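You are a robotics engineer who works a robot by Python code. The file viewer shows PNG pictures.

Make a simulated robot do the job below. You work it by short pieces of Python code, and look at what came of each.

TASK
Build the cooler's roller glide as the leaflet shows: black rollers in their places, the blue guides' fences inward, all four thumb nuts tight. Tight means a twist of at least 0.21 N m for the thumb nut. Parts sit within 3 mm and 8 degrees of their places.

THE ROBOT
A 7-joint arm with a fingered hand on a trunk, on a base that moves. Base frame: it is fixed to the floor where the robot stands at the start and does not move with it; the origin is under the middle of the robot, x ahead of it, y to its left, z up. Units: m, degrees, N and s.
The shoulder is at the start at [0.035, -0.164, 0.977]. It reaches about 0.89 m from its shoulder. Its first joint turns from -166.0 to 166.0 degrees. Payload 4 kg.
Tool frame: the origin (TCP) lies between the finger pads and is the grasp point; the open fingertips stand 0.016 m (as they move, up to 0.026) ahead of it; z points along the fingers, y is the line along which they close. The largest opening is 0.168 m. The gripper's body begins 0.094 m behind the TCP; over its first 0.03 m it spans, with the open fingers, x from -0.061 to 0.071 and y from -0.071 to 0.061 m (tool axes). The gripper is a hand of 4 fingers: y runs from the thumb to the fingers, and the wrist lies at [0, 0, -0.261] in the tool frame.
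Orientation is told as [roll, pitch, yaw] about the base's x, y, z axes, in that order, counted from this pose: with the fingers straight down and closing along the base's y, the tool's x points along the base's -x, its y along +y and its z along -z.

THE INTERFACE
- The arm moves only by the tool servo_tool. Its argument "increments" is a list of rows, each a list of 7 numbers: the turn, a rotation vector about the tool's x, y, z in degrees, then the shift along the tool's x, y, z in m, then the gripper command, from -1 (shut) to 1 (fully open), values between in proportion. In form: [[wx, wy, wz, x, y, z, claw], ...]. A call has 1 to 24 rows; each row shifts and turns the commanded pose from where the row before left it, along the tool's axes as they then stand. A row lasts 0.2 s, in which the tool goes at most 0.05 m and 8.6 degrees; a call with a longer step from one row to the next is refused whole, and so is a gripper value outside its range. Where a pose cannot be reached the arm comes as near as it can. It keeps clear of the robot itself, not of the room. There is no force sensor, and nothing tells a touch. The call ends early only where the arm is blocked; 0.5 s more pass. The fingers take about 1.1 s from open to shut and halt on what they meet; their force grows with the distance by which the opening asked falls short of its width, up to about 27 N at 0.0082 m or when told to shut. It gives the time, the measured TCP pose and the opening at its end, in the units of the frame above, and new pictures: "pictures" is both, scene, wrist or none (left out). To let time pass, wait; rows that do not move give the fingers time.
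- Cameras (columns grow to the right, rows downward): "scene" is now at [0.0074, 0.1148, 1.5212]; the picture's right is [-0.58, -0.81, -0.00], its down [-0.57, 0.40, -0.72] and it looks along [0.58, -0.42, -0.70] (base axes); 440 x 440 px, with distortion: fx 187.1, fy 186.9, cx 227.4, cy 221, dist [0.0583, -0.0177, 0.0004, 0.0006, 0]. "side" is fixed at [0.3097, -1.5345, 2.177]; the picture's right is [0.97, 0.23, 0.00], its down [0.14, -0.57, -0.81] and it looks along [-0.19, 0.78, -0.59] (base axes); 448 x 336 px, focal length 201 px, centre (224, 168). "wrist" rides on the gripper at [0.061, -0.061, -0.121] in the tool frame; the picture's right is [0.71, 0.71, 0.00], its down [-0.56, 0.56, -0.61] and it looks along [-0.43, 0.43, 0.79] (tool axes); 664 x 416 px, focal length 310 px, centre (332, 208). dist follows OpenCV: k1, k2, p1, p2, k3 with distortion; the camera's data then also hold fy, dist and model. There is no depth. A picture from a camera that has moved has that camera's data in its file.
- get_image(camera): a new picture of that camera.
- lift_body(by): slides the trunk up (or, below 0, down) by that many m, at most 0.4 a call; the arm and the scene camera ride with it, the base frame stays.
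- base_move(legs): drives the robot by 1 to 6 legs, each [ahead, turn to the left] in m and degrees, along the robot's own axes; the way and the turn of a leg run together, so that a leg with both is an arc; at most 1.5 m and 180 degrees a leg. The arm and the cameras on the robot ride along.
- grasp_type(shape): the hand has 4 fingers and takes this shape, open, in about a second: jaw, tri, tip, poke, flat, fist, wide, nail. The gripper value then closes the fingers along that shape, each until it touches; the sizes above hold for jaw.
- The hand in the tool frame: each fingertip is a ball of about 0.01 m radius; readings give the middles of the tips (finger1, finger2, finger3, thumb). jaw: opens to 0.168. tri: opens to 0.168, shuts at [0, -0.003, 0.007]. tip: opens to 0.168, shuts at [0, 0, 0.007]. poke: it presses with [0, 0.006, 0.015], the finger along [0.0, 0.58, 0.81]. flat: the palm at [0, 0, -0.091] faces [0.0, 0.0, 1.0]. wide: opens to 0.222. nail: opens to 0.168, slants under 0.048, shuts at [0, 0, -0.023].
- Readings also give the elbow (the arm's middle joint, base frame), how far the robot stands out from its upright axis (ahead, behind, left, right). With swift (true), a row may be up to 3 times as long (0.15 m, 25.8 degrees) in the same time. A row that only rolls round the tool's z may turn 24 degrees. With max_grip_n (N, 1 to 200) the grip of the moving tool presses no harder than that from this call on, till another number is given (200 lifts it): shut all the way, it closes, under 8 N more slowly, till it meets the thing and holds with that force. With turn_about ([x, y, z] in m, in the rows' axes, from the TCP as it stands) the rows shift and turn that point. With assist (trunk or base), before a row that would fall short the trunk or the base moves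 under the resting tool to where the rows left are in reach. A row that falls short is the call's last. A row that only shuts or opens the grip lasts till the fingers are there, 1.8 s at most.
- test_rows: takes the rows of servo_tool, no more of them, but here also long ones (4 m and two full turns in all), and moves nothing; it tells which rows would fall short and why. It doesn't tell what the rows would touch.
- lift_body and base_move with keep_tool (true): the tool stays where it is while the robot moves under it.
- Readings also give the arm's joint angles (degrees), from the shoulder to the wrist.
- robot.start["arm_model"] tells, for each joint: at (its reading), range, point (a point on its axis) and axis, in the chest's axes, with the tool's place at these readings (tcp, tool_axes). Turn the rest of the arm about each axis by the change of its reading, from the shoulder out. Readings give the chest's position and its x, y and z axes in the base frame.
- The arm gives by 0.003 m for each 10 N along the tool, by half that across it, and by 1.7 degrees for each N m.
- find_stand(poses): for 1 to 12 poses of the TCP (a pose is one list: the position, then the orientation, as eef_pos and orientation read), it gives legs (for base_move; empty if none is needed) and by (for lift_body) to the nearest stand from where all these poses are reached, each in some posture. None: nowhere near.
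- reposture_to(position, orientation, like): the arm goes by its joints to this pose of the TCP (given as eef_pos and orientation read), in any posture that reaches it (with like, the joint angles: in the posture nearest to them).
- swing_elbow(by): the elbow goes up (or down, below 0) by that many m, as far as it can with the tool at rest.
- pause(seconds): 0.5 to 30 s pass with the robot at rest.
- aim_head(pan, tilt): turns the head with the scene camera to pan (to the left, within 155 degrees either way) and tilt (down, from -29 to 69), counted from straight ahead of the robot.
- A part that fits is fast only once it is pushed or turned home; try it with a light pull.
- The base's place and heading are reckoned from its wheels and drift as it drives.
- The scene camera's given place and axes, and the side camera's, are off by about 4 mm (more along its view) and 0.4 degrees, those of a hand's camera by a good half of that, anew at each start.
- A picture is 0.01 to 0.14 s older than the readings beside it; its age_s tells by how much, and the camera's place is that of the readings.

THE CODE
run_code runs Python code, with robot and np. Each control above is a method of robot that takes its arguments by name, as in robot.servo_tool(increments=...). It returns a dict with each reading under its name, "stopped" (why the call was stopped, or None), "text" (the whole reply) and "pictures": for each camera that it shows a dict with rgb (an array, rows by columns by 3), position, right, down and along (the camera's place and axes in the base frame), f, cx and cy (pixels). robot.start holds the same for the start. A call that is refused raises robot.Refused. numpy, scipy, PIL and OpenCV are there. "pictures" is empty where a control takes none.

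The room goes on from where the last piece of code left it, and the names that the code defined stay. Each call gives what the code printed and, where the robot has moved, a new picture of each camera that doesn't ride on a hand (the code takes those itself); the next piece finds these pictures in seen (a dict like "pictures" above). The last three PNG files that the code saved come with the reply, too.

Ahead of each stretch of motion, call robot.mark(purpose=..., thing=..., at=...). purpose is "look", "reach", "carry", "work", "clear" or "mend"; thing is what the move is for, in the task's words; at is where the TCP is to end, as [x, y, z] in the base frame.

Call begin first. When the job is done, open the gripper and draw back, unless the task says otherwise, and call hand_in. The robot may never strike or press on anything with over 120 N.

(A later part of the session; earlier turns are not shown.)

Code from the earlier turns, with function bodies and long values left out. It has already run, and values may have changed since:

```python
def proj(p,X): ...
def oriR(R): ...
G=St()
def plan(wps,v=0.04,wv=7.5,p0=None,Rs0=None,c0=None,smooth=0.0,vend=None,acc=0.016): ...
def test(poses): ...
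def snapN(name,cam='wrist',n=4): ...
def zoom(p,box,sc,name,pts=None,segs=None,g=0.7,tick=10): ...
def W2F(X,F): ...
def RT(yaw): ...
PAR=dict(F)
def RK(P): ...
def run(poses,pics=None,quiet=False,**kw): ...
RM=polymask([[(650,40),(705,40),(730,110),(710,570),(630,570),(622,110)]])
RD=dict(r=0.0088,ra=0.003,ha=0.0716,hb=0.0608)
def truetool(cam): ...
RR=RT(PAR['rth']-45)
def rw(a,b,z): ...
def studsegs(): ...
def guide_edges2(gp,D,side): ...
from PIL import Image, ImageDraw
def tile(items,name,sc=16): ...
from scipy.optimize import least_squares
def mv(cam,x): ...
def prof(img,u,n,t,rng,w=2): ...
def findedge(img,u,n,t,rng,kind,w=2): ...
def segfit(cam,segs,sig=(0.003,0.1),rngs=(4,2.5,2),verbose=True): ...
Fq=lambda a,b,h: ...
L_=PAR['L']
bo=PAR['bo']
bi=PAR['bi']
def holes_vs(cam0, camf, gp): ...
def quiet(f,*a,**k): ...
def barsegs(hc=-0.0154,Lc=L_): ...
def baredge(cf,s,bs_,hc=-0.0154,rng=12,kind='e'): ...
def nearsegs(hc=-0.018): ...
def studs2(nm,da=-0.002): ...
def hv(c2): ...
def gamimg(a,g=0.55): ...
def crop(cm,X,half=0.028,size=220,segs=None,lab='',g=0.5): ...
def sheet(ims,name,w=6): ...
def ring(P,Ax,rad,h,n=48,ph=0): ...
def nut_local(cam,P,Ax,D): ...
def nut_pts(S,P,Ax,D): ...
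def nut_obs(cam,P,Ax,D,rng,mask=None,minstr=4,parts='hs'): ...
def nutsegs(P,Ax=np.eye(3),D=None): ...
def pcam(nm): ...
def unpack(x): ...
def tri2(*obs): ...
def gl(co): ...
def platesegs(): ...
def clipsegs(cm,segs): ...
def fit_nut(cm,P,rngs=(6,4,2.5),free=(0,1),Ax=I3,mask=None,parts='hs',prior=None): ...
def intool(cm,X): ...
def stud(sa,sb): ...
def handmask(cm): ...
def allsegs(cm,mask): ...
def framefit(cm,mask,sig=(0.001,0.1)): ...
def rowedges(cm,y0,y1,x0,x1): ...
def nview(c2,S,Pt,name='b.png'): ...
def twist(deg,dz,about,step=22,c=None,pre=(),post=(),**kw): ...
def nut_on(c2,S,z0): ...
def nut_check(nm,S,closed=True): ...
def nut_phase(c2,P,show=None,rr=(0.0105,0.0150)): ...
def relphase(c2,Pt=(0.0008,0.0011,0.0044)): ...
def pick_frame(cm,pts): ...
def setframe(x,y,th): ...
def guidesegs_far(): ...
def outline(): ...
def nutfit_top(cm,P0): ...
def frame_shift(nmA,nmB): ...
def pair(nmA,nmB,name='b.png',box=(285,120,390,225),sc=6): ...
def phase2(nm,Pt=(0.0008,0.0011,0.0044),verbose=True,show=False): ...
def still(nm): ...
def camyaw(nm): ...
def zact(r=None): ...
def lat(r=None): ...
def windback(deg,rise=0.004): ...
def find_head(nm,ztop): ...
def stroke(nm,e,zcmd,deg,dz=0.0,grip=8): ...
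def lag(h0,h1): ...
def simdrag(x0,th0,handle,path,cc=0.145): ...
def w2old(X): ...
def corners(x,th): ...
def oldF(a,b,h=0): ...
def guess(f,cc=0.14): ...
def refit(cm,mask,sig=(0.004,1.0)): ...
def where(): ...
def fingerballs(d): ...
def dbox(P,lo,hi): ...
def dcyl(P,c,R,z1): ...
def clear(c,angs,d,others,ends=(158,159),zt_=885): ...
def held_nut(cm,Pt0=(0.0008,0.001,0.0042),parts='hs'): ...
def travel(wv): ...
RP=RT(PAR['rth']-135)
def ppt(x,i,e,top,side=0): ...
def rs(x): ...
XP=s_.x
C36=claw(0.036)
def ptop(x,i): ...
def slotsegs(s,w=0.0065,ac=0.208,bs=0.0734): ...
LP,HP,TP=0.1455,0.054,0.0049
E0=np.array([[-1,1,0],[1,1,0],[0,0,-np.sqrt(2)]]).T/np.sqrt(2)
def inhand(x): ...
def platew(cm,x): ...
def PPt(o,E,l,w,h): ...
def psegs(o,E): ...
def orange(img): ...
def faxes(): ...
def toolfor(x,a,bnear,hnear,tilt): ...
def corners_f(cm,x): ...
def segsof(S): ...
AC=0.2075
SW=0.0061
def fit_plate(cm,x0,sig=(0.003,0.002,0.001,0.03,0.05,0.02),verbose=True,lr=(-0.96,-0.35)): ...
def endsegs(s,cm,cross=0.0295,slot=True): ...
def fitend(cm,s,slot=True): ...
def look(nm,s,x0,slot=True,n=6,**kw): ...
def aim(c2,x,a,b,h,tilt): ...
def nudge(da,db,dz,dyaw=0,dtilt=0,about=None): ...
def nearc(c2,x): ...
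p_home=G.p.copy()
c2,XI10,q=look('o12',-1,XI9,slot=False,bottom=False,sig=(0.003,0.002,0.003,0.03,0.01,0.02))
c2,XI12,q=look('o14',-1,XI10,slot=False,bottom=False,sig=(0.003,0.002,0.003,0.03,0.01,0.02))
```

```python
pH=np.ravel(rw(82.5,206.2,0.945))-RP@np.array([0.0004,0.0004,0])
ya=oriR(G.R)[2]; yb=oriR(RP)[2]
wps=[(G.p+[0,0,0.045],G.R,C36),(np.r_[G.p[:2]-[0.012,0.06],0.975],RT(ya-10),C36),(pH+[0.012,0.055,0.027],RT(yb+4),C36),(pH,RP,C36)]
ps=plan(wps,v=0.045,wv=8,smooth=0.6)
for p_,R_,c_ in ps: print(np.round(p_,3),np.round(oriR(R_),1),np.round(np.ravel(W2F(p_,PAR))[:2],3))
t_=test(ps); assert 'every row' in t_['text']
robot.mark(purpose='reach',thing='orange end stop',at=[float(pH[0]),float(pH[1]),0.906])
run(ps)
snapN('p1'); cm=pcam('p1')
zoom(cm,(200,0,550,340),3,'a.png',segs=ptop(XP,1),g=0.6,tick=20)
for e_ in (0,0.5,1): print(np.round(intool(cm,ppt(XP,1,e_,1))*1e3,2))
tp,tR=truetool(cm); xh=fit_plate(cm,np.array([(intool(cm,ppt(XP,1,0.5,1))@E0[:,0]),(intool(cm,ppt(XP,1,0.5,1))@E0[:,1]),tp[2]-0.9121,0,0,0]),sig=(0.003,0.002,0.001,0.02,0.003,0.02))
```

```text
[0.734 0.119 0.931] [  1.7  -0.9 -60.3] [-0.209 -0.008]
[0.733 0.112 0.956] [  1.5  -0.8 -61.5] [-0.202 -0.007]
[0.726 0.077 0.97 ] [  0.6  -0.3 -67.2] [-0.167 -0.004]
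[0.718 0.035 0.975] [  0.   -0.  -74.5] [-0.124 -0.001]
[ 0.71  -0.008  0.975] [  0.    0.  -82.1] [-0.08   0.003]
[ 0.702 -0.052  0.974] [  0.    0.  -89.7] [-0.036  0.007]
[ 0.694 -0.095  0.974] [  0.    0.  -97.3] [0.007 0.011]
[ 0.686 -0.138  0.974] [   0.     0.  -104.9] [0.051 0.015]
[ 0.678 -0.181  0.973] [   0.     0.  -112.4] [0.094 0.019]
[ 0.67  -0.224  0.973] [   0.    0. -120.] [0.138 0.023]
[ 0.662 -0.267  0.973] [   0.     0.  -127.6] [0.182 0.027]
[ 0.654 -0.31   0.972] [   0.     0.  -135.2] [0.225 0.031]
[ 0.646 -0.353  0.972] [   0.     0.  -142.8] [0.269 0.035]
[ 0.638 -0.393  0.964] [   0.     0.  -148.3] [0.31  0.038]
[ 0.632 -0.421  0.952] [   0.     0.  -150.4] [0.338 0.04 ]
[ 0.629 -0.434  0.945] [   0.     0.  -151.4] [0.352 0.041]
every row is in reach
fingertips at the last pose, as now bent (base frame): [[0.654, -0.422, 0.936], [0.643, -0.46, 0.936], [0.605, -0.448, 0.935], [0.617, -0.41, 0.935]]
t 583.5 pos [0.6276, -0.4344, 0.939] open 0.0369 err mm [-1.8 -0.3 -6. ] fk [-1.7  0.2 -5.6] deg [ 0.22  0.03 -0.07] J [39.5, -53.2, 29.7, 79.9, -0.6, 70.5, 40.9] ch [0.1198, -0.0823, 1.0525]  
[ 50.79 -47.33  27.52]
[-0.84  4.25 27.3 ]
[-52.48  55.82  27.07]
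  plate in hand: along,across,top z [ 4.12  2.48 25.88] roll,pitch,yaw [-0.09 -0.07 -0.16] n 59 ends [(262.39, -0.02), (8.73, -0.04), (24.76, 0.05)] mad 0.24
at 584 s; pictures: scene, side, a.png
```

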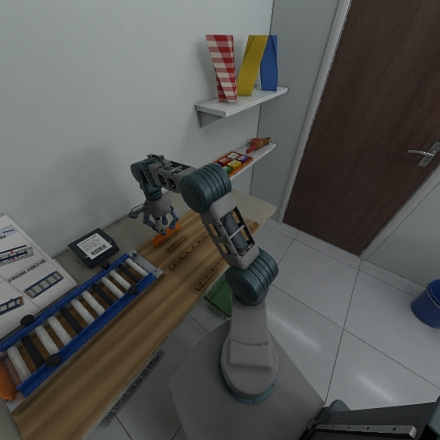

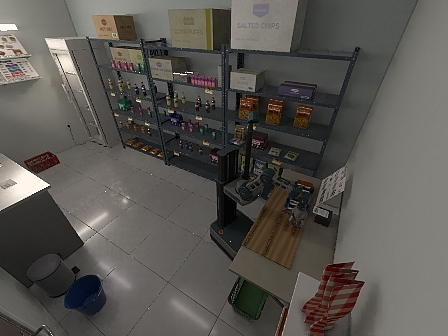

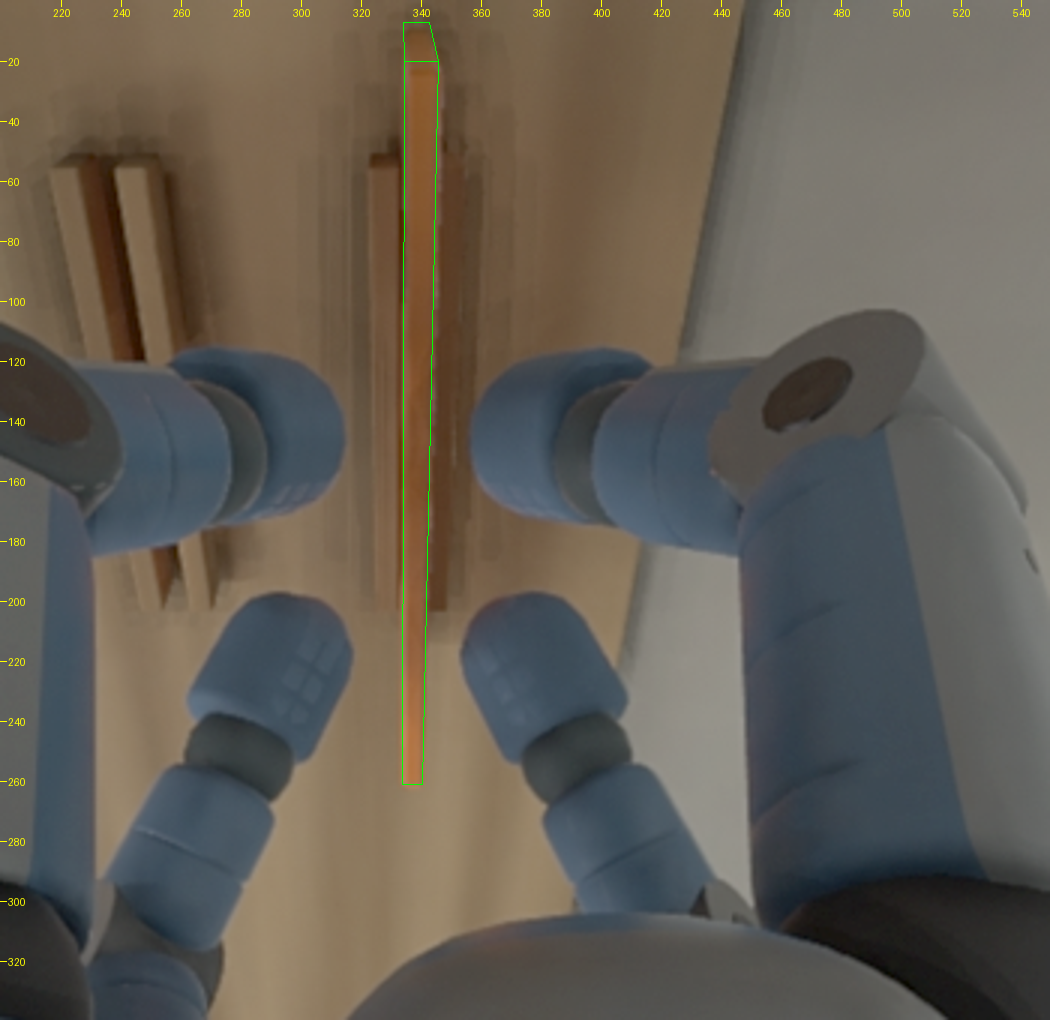

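```python
d=G.R@(E0[:,1]*0.0016-E0[:,0]*0.0008)
pG=np.r_[(G.p+d)[:2],0.9100]
ps=plan([(np.r_[pG[:2],G.p[2]-0.012],G.R,C36),(pG,G.R,C36)],v=0.016,acc=0.010)
r=run(ps+[(pG,G.R,-1)],max_grip_n=20); print(r['fingertips'])
snapN('p2'); cm=pcam('p2'); XJ=fit_plate(cm,np.array([0.005,0.0004,-0.007,0,0,-0.005]),sig=(0.003,0.002,0.001,0.02,0.01,0.02))
zoom(cm,(200,0,550,340),3,'a.png',segs=psegs(*platew(cm,XJ)),g=0.6,tick=20)
```

```text
t 586.0 pos [0.6323, -0.4346, 0.9059] open 0.0103 err mm [ 1.2 -0.8 -4.1] fk [ 0.1  1.1 -5.4] deg [ 0.15  0.06 -0.17] J [41.9, -56.4, 33.9, 80.2, -0.3, 66.0, 41.5] ch [0.1196, -0.0812, 1.052]  
[[0.0154, 0.0001, 0.0056], [0.0004, 0.0136, 0.0061], [-0.0118, 0.0, 0.0065], [0.0001, -0.0122, 0.006]]
  plate in hand: along,across,top z [ 5.79  0.66 -7.12] roll,pitch,yaw [ 1.   -0.07  0.88] n 28 ends [(304.42, -0.0), (20.54, -0.01)] mad 0.29
at 586 s; pictures: scene, side, a.png
```

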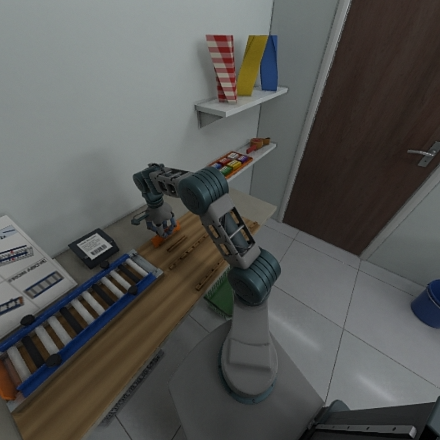

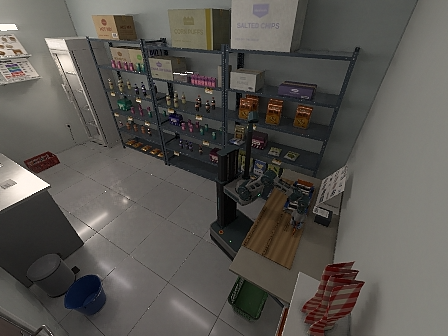

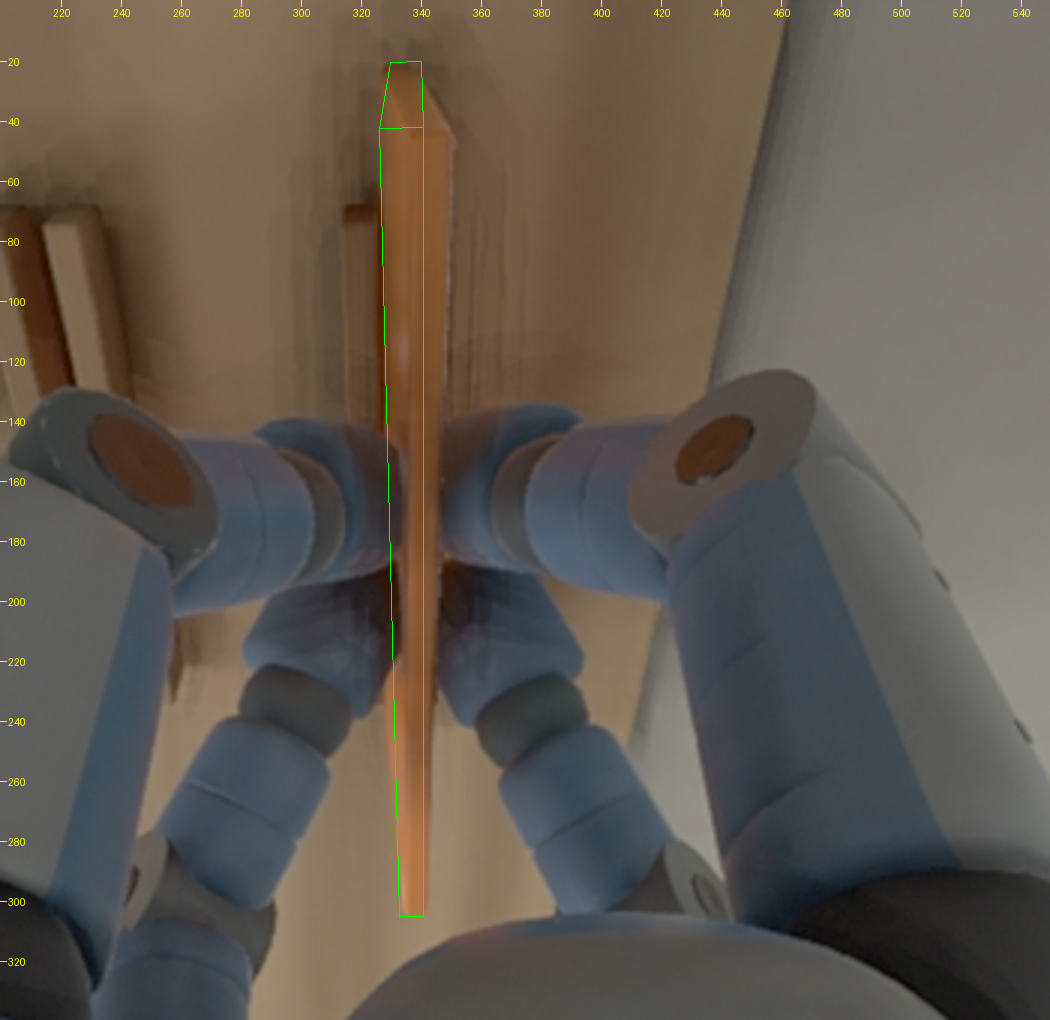

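```python
XJ=fit_plate(cm,np.array([0.0058,0.0022,-0.0071,np.radians(-3.5),0,-0.002]),sig=(0.003,0.002,0.001,0.03,0.01,0.02))
XJ2=fit_plate(cm,np.array([0.0058,0.0022,-0.0071,np.radians(3.5),0,-0.002]),sig=(0.003,0.002,0.001,0.03,0.01,0.02))
XG=np.array([0.0058,0.001,-0.0078,0,np.radians(1.0),-0.004])
pA,RA=toolfor(XG,AC-0.0012,-0.0725,0.016,3); yb=oriR(RA)[2]; ya=oriR(G.R)[2]
mid=lambda f,z: np.r_[G.p[:2]+(pA[:2]-G.p[:2])*f,z]
wps=[(G.p+[0,0,0.028],G.R,-1),(mid(0.06,0.972),RT(ya+6),-1),(mid(0.5,0.982),RT((ya+yb)/2),-1),(mid(0.93,0.976),RT(yb-6),-1),(pA+[0,0,0.012],RA,-1),(pA,RA,-1)]
ps=plan(wps,v=0.04,wv=8.0,smooth=0.5,acc=0.010)
for p_,R_,c_ in ps: print(np.round(p_,3),np.round(oriR(R_),1),np.round(np.ravel(W2F(p_,PAR))[:2],3))
t_=test(ps); assert 'every row' in t_['text']
robot.mark(purpose='carry',thing='orange end stop',at=[float(v) for v in toolfor(XG,AC,-0.0728,-0.018,0)[0]])
run(ps,max_grip_n=20); print(G.last['fingertips'])
snapN('p3',n=6); cm=pcam('p3')
zoom(cm,(0,0,664,416),2,'a.png',segs=clipsegs(cm,outline()+slotsegs(1,SW,AC)),g=0.6,tick=50)
A_=np.array(zoom(cm,(280,0,400,120),6,None,g=0.6,tick=10)); B_=np.array(zoom(cm,(280,190,400,310),6,None,g=0.6,tick=10))
Image.fromarray(np.concatenate([A_,B_],1)).save('b.png')
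```

```text
plate in hand: along,across,top z [ 5.69  2.67 -7.09] roll,pitch,yaw [-4.52 -0.14 -0.24] n 52 ends [(304.41, 0.0), (20.43, 0.01), (44.85, 0.03)] mad 0.25
  plate in hand: along,across,top z [ 5.73  2.62 -6.95] roll,pitch,yaw [ 1.97 -0.23 -0.23] n 47 ends [(304.36, 0.01), (20.65, -0.01), (44.87, 0.01)] mad 0.3
[ 0.631 -0.434  0.92 ] [   0.     0.  -151.3] [0.351 0.042]
[ 0.631 -0.432  0.939] [   0.     0.  -150.4] [0.349 0.042]
[ 0.631 -0.426  0.965] [   0.     0.  -146.1] [0.343 0.04 ]
[ 0.63  -0.414  0.974] [   0.     0.  -138.8] [0.332 0.036]
[ 0.629 -0.4    0.976] [   0.    0. -131.] [0.319 0.031]
[ 0.628 -0.387  0.978] [   0.     0.  -123.1] [0.307 0.027]
[ 0.627 -0.374  0.98 ] [   0.     0.  -115.3] [0.294 0.022]
[ 0.627 -0.361  0.981] [   0.     0.  -107.4] [0.281 0.018]
[ 0.626 -0.348  0.981] [  0.    0.  -99.6] [0.269 0.014]
[ 0.625 -0.335  0.98 ] [  0.    0.  -91.7] [0.257 0.01 ]
[ 0.624 -0.322  0.979] [  0.    0.  -83.9] [0.245 0.005]
[ 0.623 -0.309  0.977] [  0.    0.  -76.1] [0.232 0.001]
[ 0.622 -0.296  0.976] [  0.1  -0.1 -68.5] [ 0.221 -0.003]
[ 0.622 -0.287  0.969] [  1.5  -1.4 -63.3] [ 0.212 -0.006]
[ 0.622 -0.283  0.958] [  2.5  -2.5 -61.1] [ 0.208 -0.007]
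[ 0.622 -0.282  0.951] [  2.8  -2.8 -60.5] [ 0.207 -0.008]
every row is in reach
fingertips at the last pose, as now bent (base frame): [[0.615, -0.27, 0.941], [0.635, -0.276, 0.942], [0.628, -0.294, 0.942], [0.612, -0.289, 0.941]]
t 589.8 pos [0.6231, -0.2828, 0.947] open 0.0103 err mm [ 1.5 -0.6 -3.8] fk [ 1.9  0.3 -2.7] deg [0.03 0.06 0.13] J [43.3, -78.7, 20.4, 92.3, 2.4, 63.5, -31.3] ch [0.1195, -0.0817, 1.0523]  
[[0.0139, 0.0003, 0.0048], [0.0004, 0.0136, 0.0061], [-0.011, -0.0006, 0.0052], [-0.0002, -0.0109, 0.0052]]
at 590 s; pictures: scene, side, a.png, b.png
```

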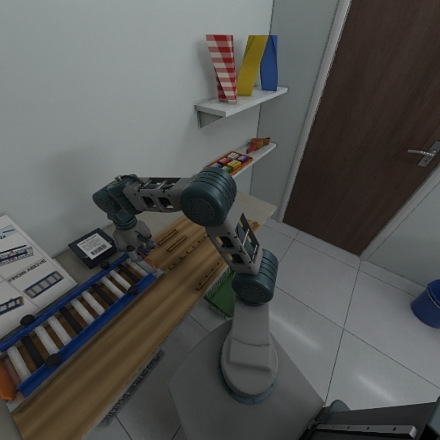

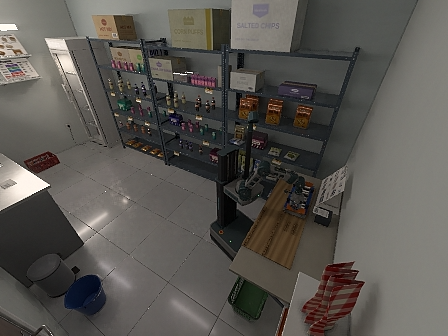

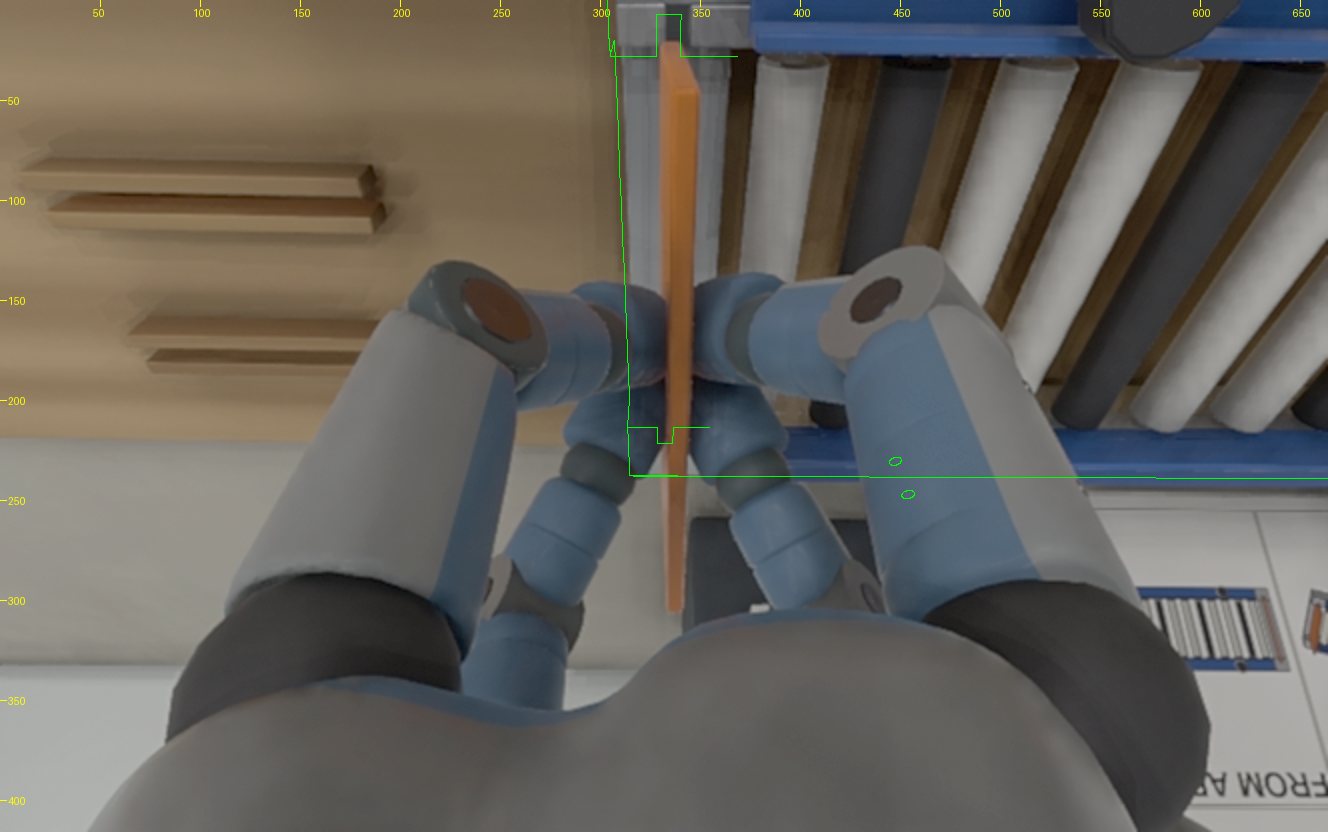

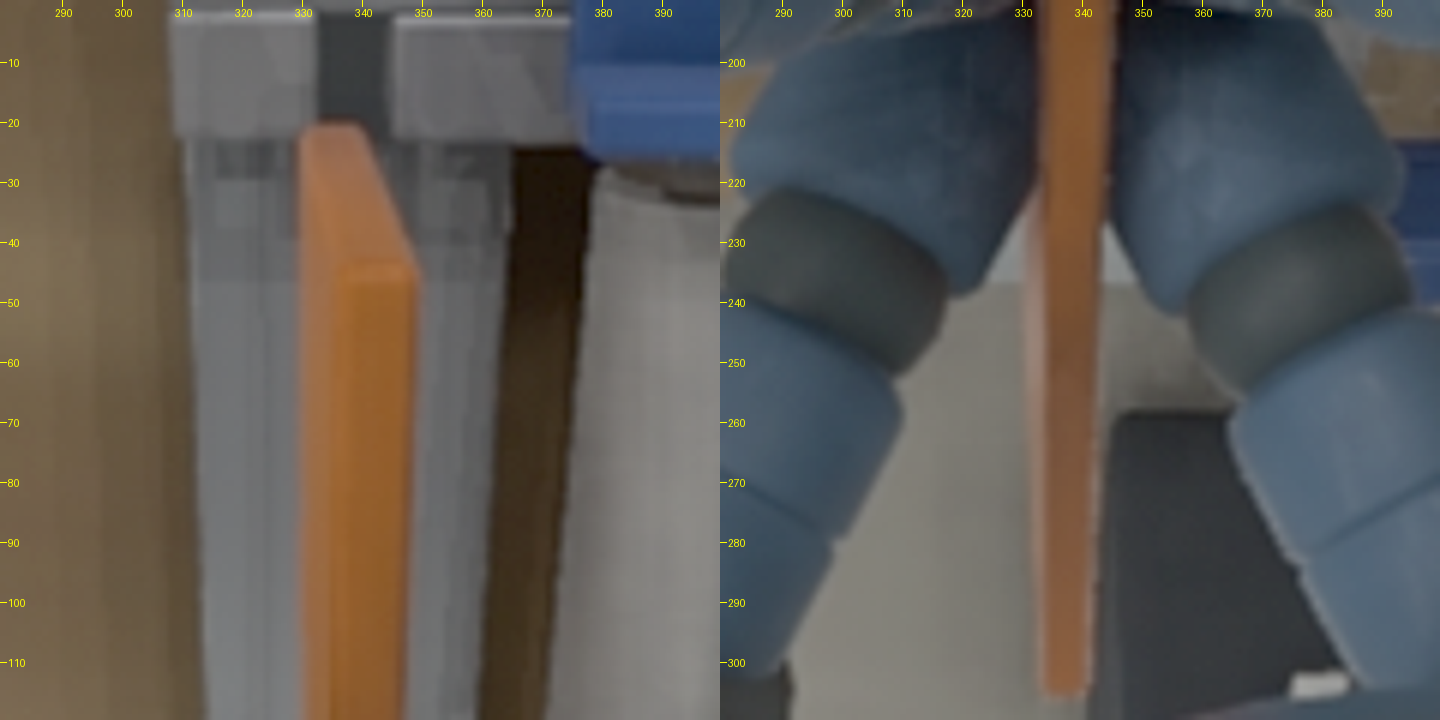

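```python
FARW=[(0.2112,0.2138),(0.1965,0.1990)]
def endsegs(s,cm,cross=0.0295,slot=True):
    S=[]
    def add(A,B,n,wt=1,k='e'): S.append((A,B,n,k,wt))
    add(Fq(s*0.1935,-bi,0),Fq(s*0.2005,-bi,0),3); add(Fq(s*0.2145,-bi,0),Fq(s*0.2205,-bi,0),3)
    add(Fq(s*L_,-0.0660,0),Fq(s*L_,-0.0720,0),3)
    add(Fq(s*L_,-0.052,-0.018),Fq(s*L_,-0.002,-0.018),8)
    add(Fq(s*(L_-cross),-0.050,-0.018),Fq(s*(L_-cross),-0.002,-0.018),8)
    for a0,a1 in FARW: add(Fq(s*a0,bo,0),Fq(s*a1,bo,0),2)
    if slot:
        for w in(-1,1): add(Fq(s*(AC+w*SW/2),-0.0722,0),Fq(s*(AC+w*SW/2),-0.0708,0),2)
    return S
def fit_plate(cm,x0,bottom=True,sig=(0.003,0.002,0.001,0.03,0.05,0.02),verbose=True):
    img=np.asarray(cm['rgb'],float); x=np.array(x0,float)
    for rng in (3,2,1.8):
        o,E=platew(cm,x); ob=[]; cw=(np.array(cm['position'])-o)@E[:,1]; items=[]
        for w in(-1,1):
            if cw*w>TP/2+0.0004:   # this face is in view: its outline is the lower edge and the far end
                if bottom: items+=[((l,w,0.99),(l+0.01,w,0.99),0.7) for l in np.arange(-0.9,-0.1,0.08)]
                else: items+=[((l,w,0.99),(l+0.01,w,0.99),0.7) for l in np.arange(-0.7,-0.1,0.06)]
                items+=[((0.995,w,h),(0.995,w,h+0.01),0.7) for h in np.arange(0.05,0.6,0.06)]
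            else:
                items+=[((l,w,0.008),(l+0.01,w,0.008),0.7) for l in np.r_[np.arange(-0.96,-0.35,0.06),np.arange(0.55,0.97,0.05)]]
                items+=[((-0.995,w,h),(-0.995,w,h+0.01),0.7) for h in (0.2,0.3,0.4,0.5,0.6,0.7,0.8,0.88) if bottom or h<0.65]
        items+=[((0.991,0,0),(0.991,0.1,0),3),((-0.988,0,0),(-0.988,0.1,0),3)]+([((-1,0,0.985),(-1,0.1,0.985),3)] if bottom else [])
        for A,B,wt in items:
            u=np.ravel(proj(cm,PPt(o,E,*A)[None])); t=np.ravel(proj(cm,PPt(o,E,*B)[None]))-u; t/=np.linalg.norm(t); n=np.array([-t[1],t[0]])
            if not 3<u[1]<410: continue
            e=findedge(img,u,n,t,rng,'e',w=2)
            if e is not None and e[1]>1: ob.append((A,u+e[0]*n,n,wt))
        def rs(x):
            o,E=platew(cm,x); X=np.array([PPt(o,E,*q[0]) for q in ob])
            return np.r_[((proj(cm,X)-np.array([q[1] for q in ob]))*np.array([q[2] for q in ob])).sum(1)*np.array([q[3] for q in ob])/0.7,(x-x0)/np.array(sig)]
        s_=least_squares(rs,x,loss='soft_l1',x_scale=[1e-3]*3+[0.01]*3); x=s_.x
    if verbose: print('  plate in hand: along,across,top z',np.round(x[:3]*1e3,2),'roll,pitch,yaw',np.round(np.degrees(x[3:]),2),'n',len(ob),'ends',[(round(float(q[1][1]),2),round(float(f)*0.7/q[3],2)) for q,f in zip(ob,s_.fun) if q[0][1]==0],'mad',round(float(np.median(np.abs(s_.fun)))*0.7,2))
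    return x
def psegs(o,E): 
    f=lambda *a:PPt(o,E,*a)
    return [np.array([f(-1,-1,0),f(1,-1,0),f(1,1,0),f(-1,1,0),f(-1,-1,0),f(-1,-1,1),f(-1,1,1),f(-1,1,0)]),np.array([f(-1,-1,1),f(1,-1,1),f(1,-1,0)])]
c2,XJ3,q=look('p3',1,np.array([0.0058,0.002,-0.0078,np.radians(-2.5),0,-0.002]))
```

```text
cam shift in frame [ 2.22  2.61 -1.05] deg [ 0.   -0.    0.14] widths [0.02 0.22] n 33 max res 0.6
  plate in hand: along,across,top z [ 5.91  2.45 -8.18] roll,pitch,yaw [-2.11  0.35  0.17] n 51 ends [(305.27, -0.03), (46.68, -0.01), (20.34, -0.0)] mad 0.16
  bottom corners (a,b,z) near [209.4  -67.58  11.83] far [207.68  77.93  20.93]
at 590 s; pictures: b.png
```

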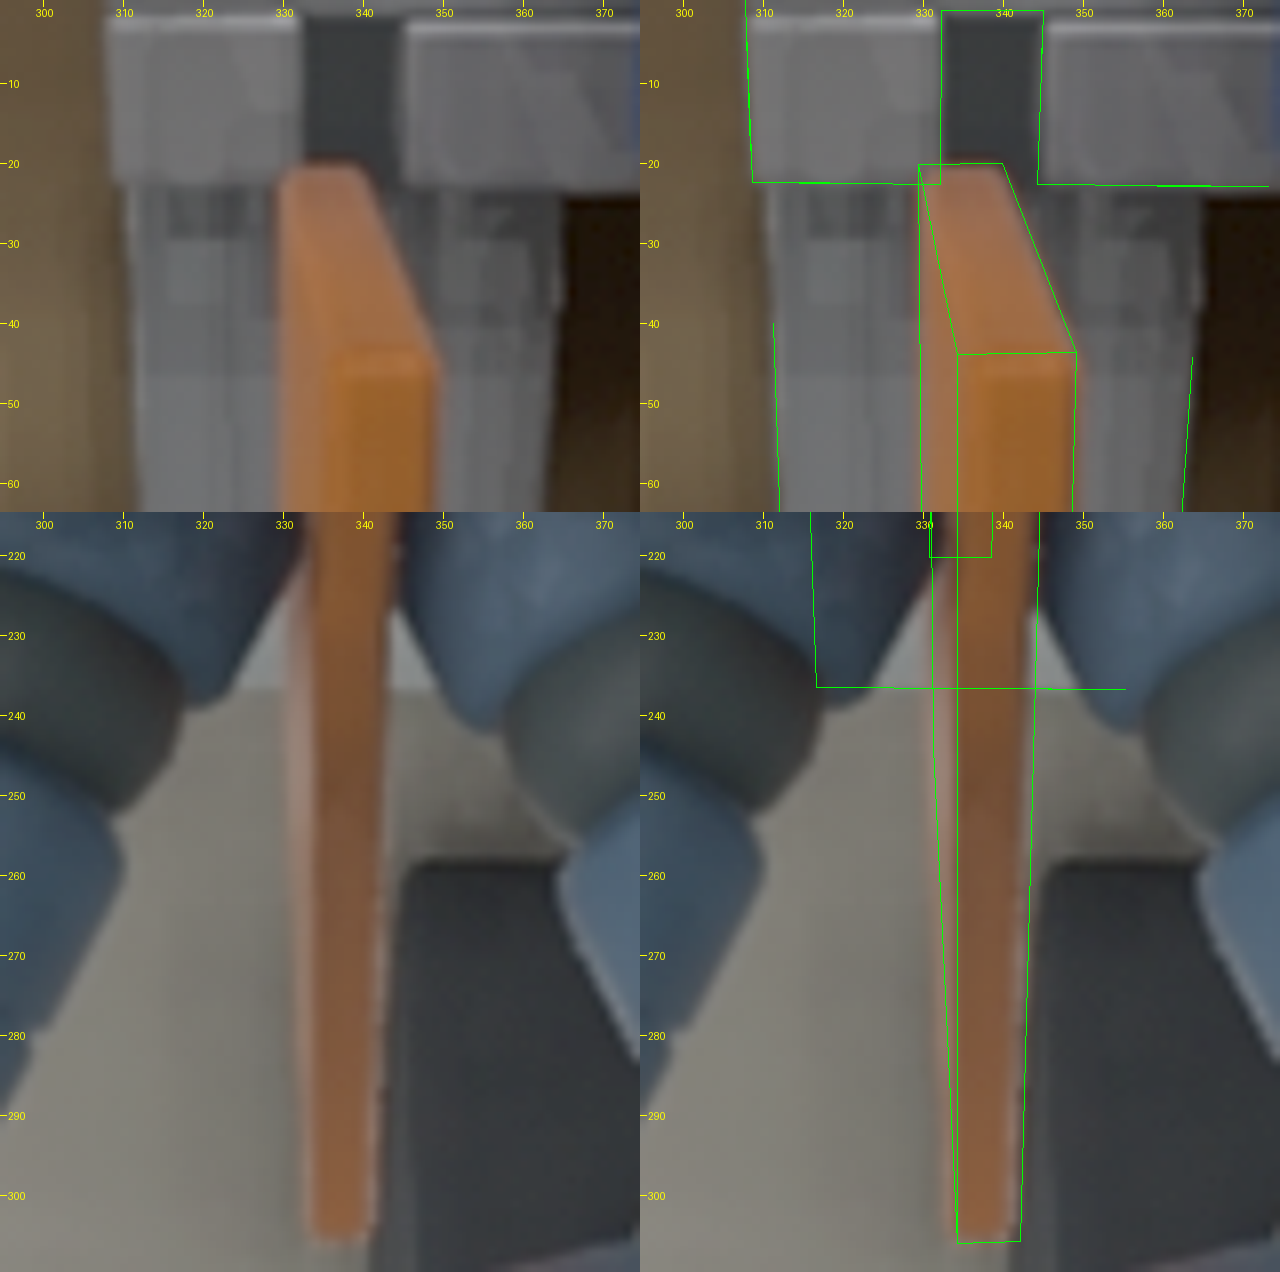

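```python
XJ3[5]-=np.radians(0.2); XJ3[1]-=0.00025; corners_f(c2,XJ3)
p1,R1=aim(c2,XJ3,AC+0.0002,-0.0708,0.003,2.6)
assert np.linalg.norm(p1-G.p)<0.016
ps=plan([(p1,R1,-1)],v=0.004,wv=1.0,acc=0.004); print(len(ps))
run(ps,max_grip_n=20); print(G.last['fingertips'])
FARW=[(0.213,0.216),(0.1975,0.2005)]
c2,XJ4,q=look('p4',1,XJ3)
```

```text
bottom corners (a,b,z) near [209.39 -67.58  11.82] far [208.18  77.93  20.93]
  shift [-2.42  0.14 -9.97] turn [ 2.28  0.39 -0.36]
3
t 590.9 pos [0.6195, -0.2833, 0.9363] open 0.0103 err mm [ 0.3 -1.3 -4.5] fk [ 0.5  0.1 -3.8] deg [-0.12  0.16  0.19] J [44.4, -77.6, 21.4, 93.1, -2.5, 62.2, -28.7] ch [0.1196, -0.0817, 1.0523]  
[[0.0139, 0.0003, 0.0048], [-0.0004, 0.0135, 0.0047], [-0.0114, -0.0001, 0.0058], [-0.0002, -0.0109, 0.0052]]
  cam shift in frame [ 1.96  2.69 -0.05] deg [-0.02  0.04 -0.06] widths [ 0.17 -0.67] n 33 max res 0.6
  plate in hand: along,across,top z [ 5.64  2.28 -9.42] roll,pitch,yaw [-1.7  -0.06  0.14] n 51 ends [(307.51, -0.04), (46.23, -0.01), (20.78, 0.04)] mad 0.13
  bottom corners (a,b,z) near [208.14 -72.05   3.76] far [208.05  73.56  11.16]
at 591 s; pictures: scene, side, b.png
```

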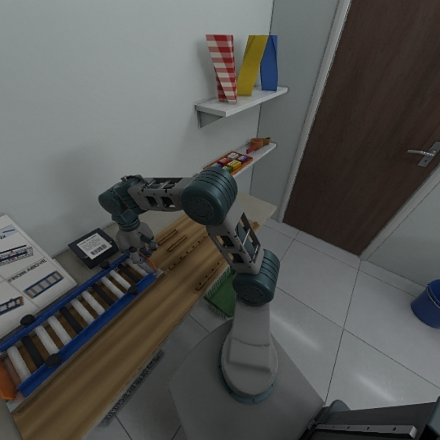

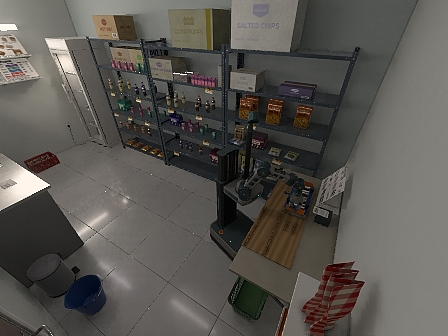

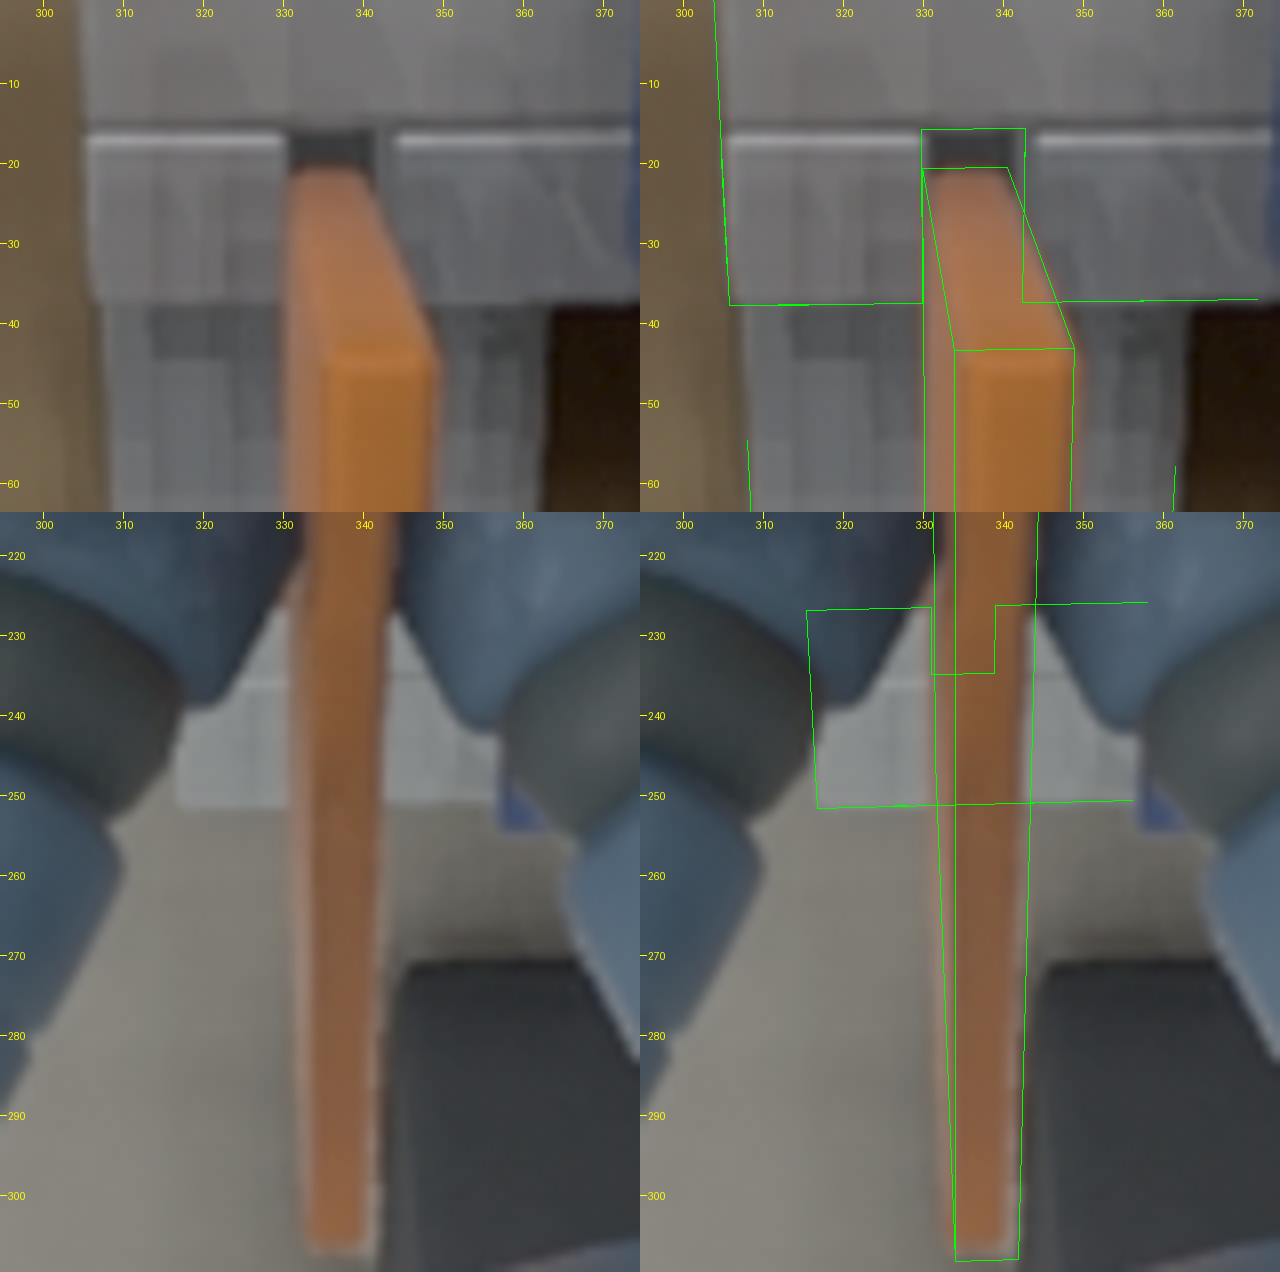

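```python
pa_,Ra_=nudge(-0.0008,0.0010,-0.0013,0)
run([(pa_,Ra_,-1),(pa_-[0,0,0.002],Ra_,-1),(pa_-[0,0,0.004],Ra_,-1),(pa_-[0,0,0.006],Ra_,-1)],max_grip_n=20); print(G.last['fingertips'])
c2,XJ5,q=look('p5',1,XJ4,slot=False)
```

```text
t 592.3 pos [0.6215, -0.2817, 0.9289] open 0.0103 err mm [ 1.1 -0.2 -4.6] fk [ 1.1 -0.8 -2.9] deg [-0.12  0.06  0.18] J [44.4, -77.6, 22.1, 93.4, -2.4, 61.1, -28.8] ch [0.1196, -0.0818, 1.0523]  
[[0.0139, 0.0003, 0.0048], [-0.0004, 0.0135, 0.0047], [-0.0114, -0.0001, 0.0058], [-0.0002, -0.0109, 0.0052]]
  cam shift in frame [ 2.31  2.55 -0.47] deg [-0.02  0.01  0.22] widths [0.05 0.  ] n 29 max res 0.44
  plate in hand: along,across,top z [ 5.63  2.27 -9.41] roll,pitch,yaw [-1.69 -0.07  0.11] n 51 ends [(307.46, -0.01), (46.17, 0.0), (20.8, 0.02)] mad 0.13
  bottom corners (a,b,z) near [207.61 -70.51  -3.65] far [206.89  75.09   4.02]
at 592 s; pictures: scene, side, b.png
```

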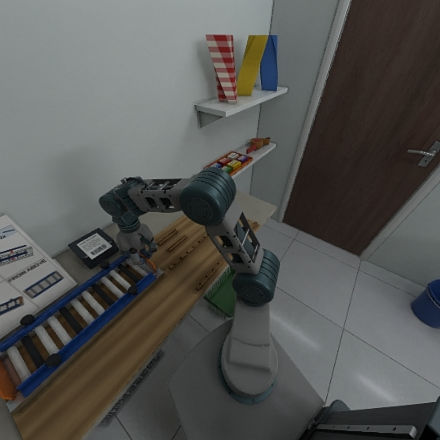

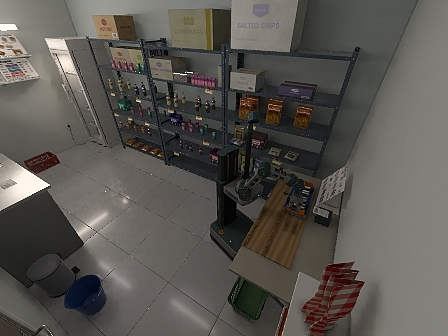

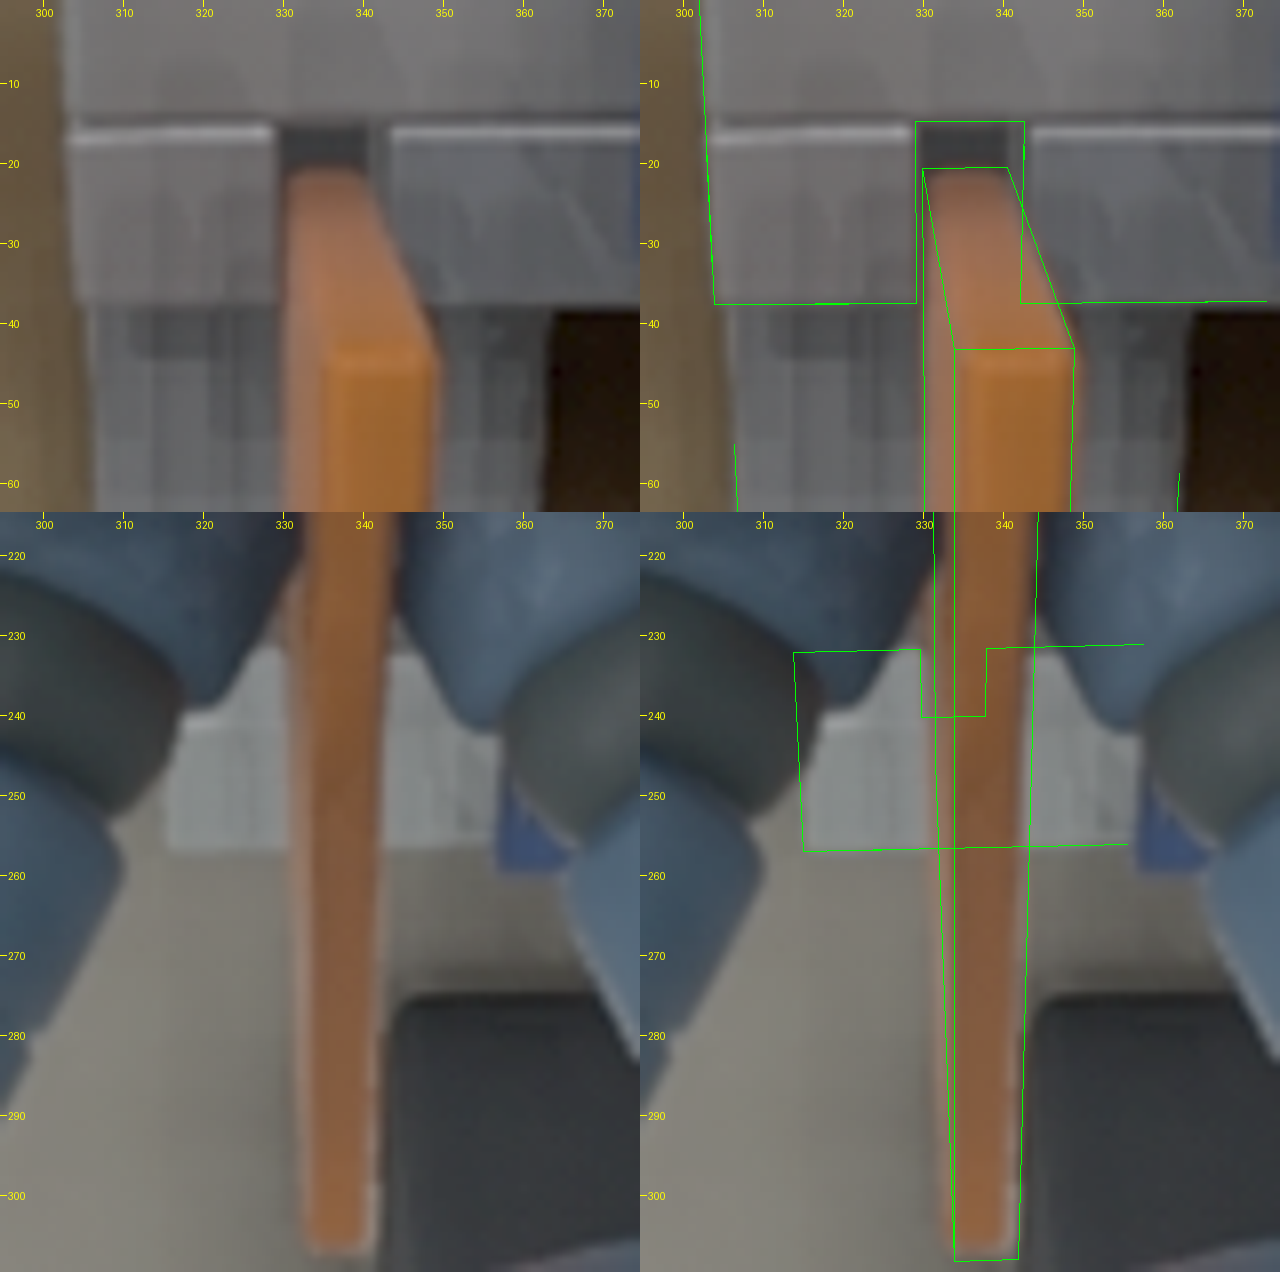

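```python
C_=nearc(c2,XJ5); ps=[]
for db,f in ((-0.0014,0),(-0.0027,0.05),(-0.0028,0.25),(-0.0028,0.5),(-0.0028,0.75),(-0.0028,1.0)):
    pa_,Ra_=nudge(0,db,-0.0012*f,0,-3.0*f,about=C_); ps.append((pa_,Ra_,-1))
run(ps,max_grip_n=20); print(G.last['fingertips'])
c2,XJ6,q=look('p6',1,XJ5,slot=False,bottom=False,sig=(0.003,0.002,0.0005,0.03,0.05,0.02))
```

```text
t 594.0 pos [0.6206, -0.2828, 0.9257] open 0.0101 err mm [ 0.6 -1.4 -3.1] fk [ 0.5 -0.9 -2.6] deg [-0.09  0.07 -0.02] J [42.8, -75.0, 24.0, 91.4, -4.4, 64.1, -27.7] ch [0.1198, -0.0818, 1.0523]  
[[0.0111, -0.0005, 0.004], [0.0003, 0.0108, 0.0043], [-0.0099, 0.0007, 0.0045], [-0.0002, -0.0091, 0.0057]]
  cam shift in frame [ 2.11  2.47 -0.55] deg [0.01 0.   0.08] widths [0.04 0.  ] n 27 max res 0.43
  plate in hand: along,across,top z [ 5.67  1.08 -9.28] roll,pitch,yaw [ 0.9  -0.53  0.34] n 47 ends [(308.14, -0.0), (45.89, 0.0)] mad 0.17
  bottom corners (a,b,z) near [206.83 -73.23  -5.17] far [206.55  72.56  -3.91]
at 594 s; pictures: scene, side, b.png
```

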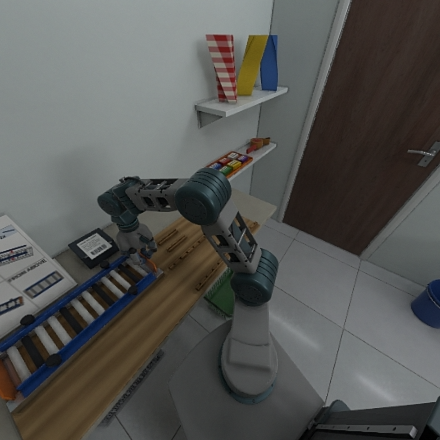

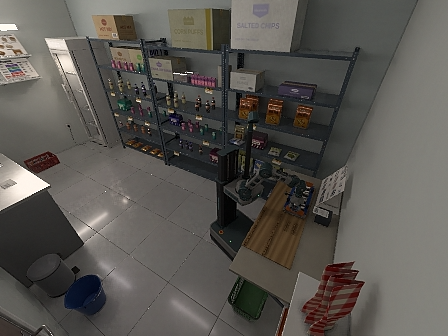

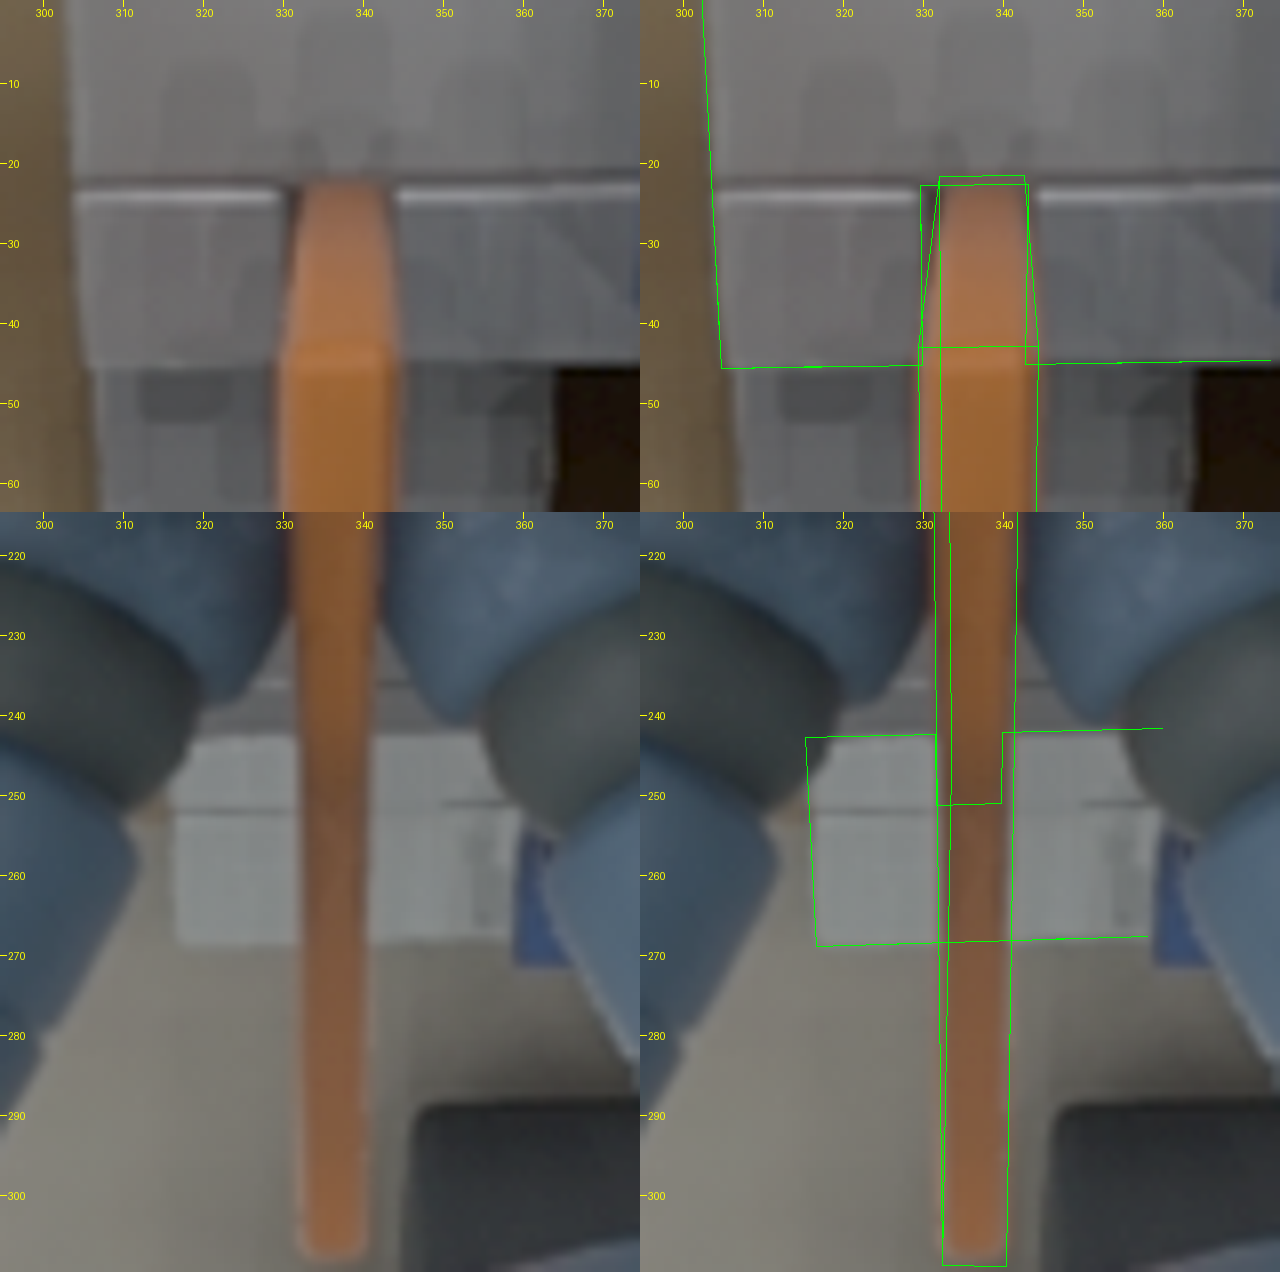

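```python
pt,Rt=aim(c2,XJ6,AC-0.0002,-0.0730,-0.008,0.0)
robot.mark(purpose='work',thing='orange end stop',at=[float(pt[0]),float(pt[1]),0.913])
ps=plan([(pt,Rt,-1)],v=0.002,wv=1.0,acc=0.002); print(len(ps))
ps+=[(pt-[0,0,z],Rt,-1) for z in (0.0025,0.005,0.0075,0.010,0.0125,0.0145,0.0165)]
run(ps,max_grip_n=20); print(G.last['fingertips'])
c2,XJ7,q=look('p7',1,XJ6,slot=False,bottom=False,sig=(0.003,0.002,0.003,0.03,0.01,0.02))
```

```text
shift [ 1.02  1.38 -3.3 ] turn [-2.59  1.23 -0.12]
4
t 596.4 pos [0.6215, -0.2814, 0.913] open 0.01 err mm [ 0.5 -1.3  4. ] fk [ 1.6 -1.   4.8] deg [-0.01 -0.41 -0.02] J [41.3, -76.2, 25.3, 92.1, 1.3, 62.9, -30.0] ch [0.1192, -0.0821, 1.0522]  
[[0.0103, -0.0001, 0.0027], [0.0001, 0.0093, 0.0032], [-0.0088, 0.0, 0.0035], [0.0001, -0.0089, 0.0037]]
  cam shift in frame [ 1.85  2.01 -0.96] deg [0.   0.01 0.14] widths [0.05 0.  ] n 28 max res 0.99
  plate in hand: along,across,top z [ 6.25  1.04 -8.09] roll,pitch,yaw [ 0.72 -0.84  0.29] n 52 ends [(307.58, -0.02), (46.86, 0.01)] mad 0.2
  bottom corners (a,b,z) near [206.76 -71.58 -19.22] far [206.75  74.21 -17.3 ]
at 596 s; pictures: scene, side, b.png
```

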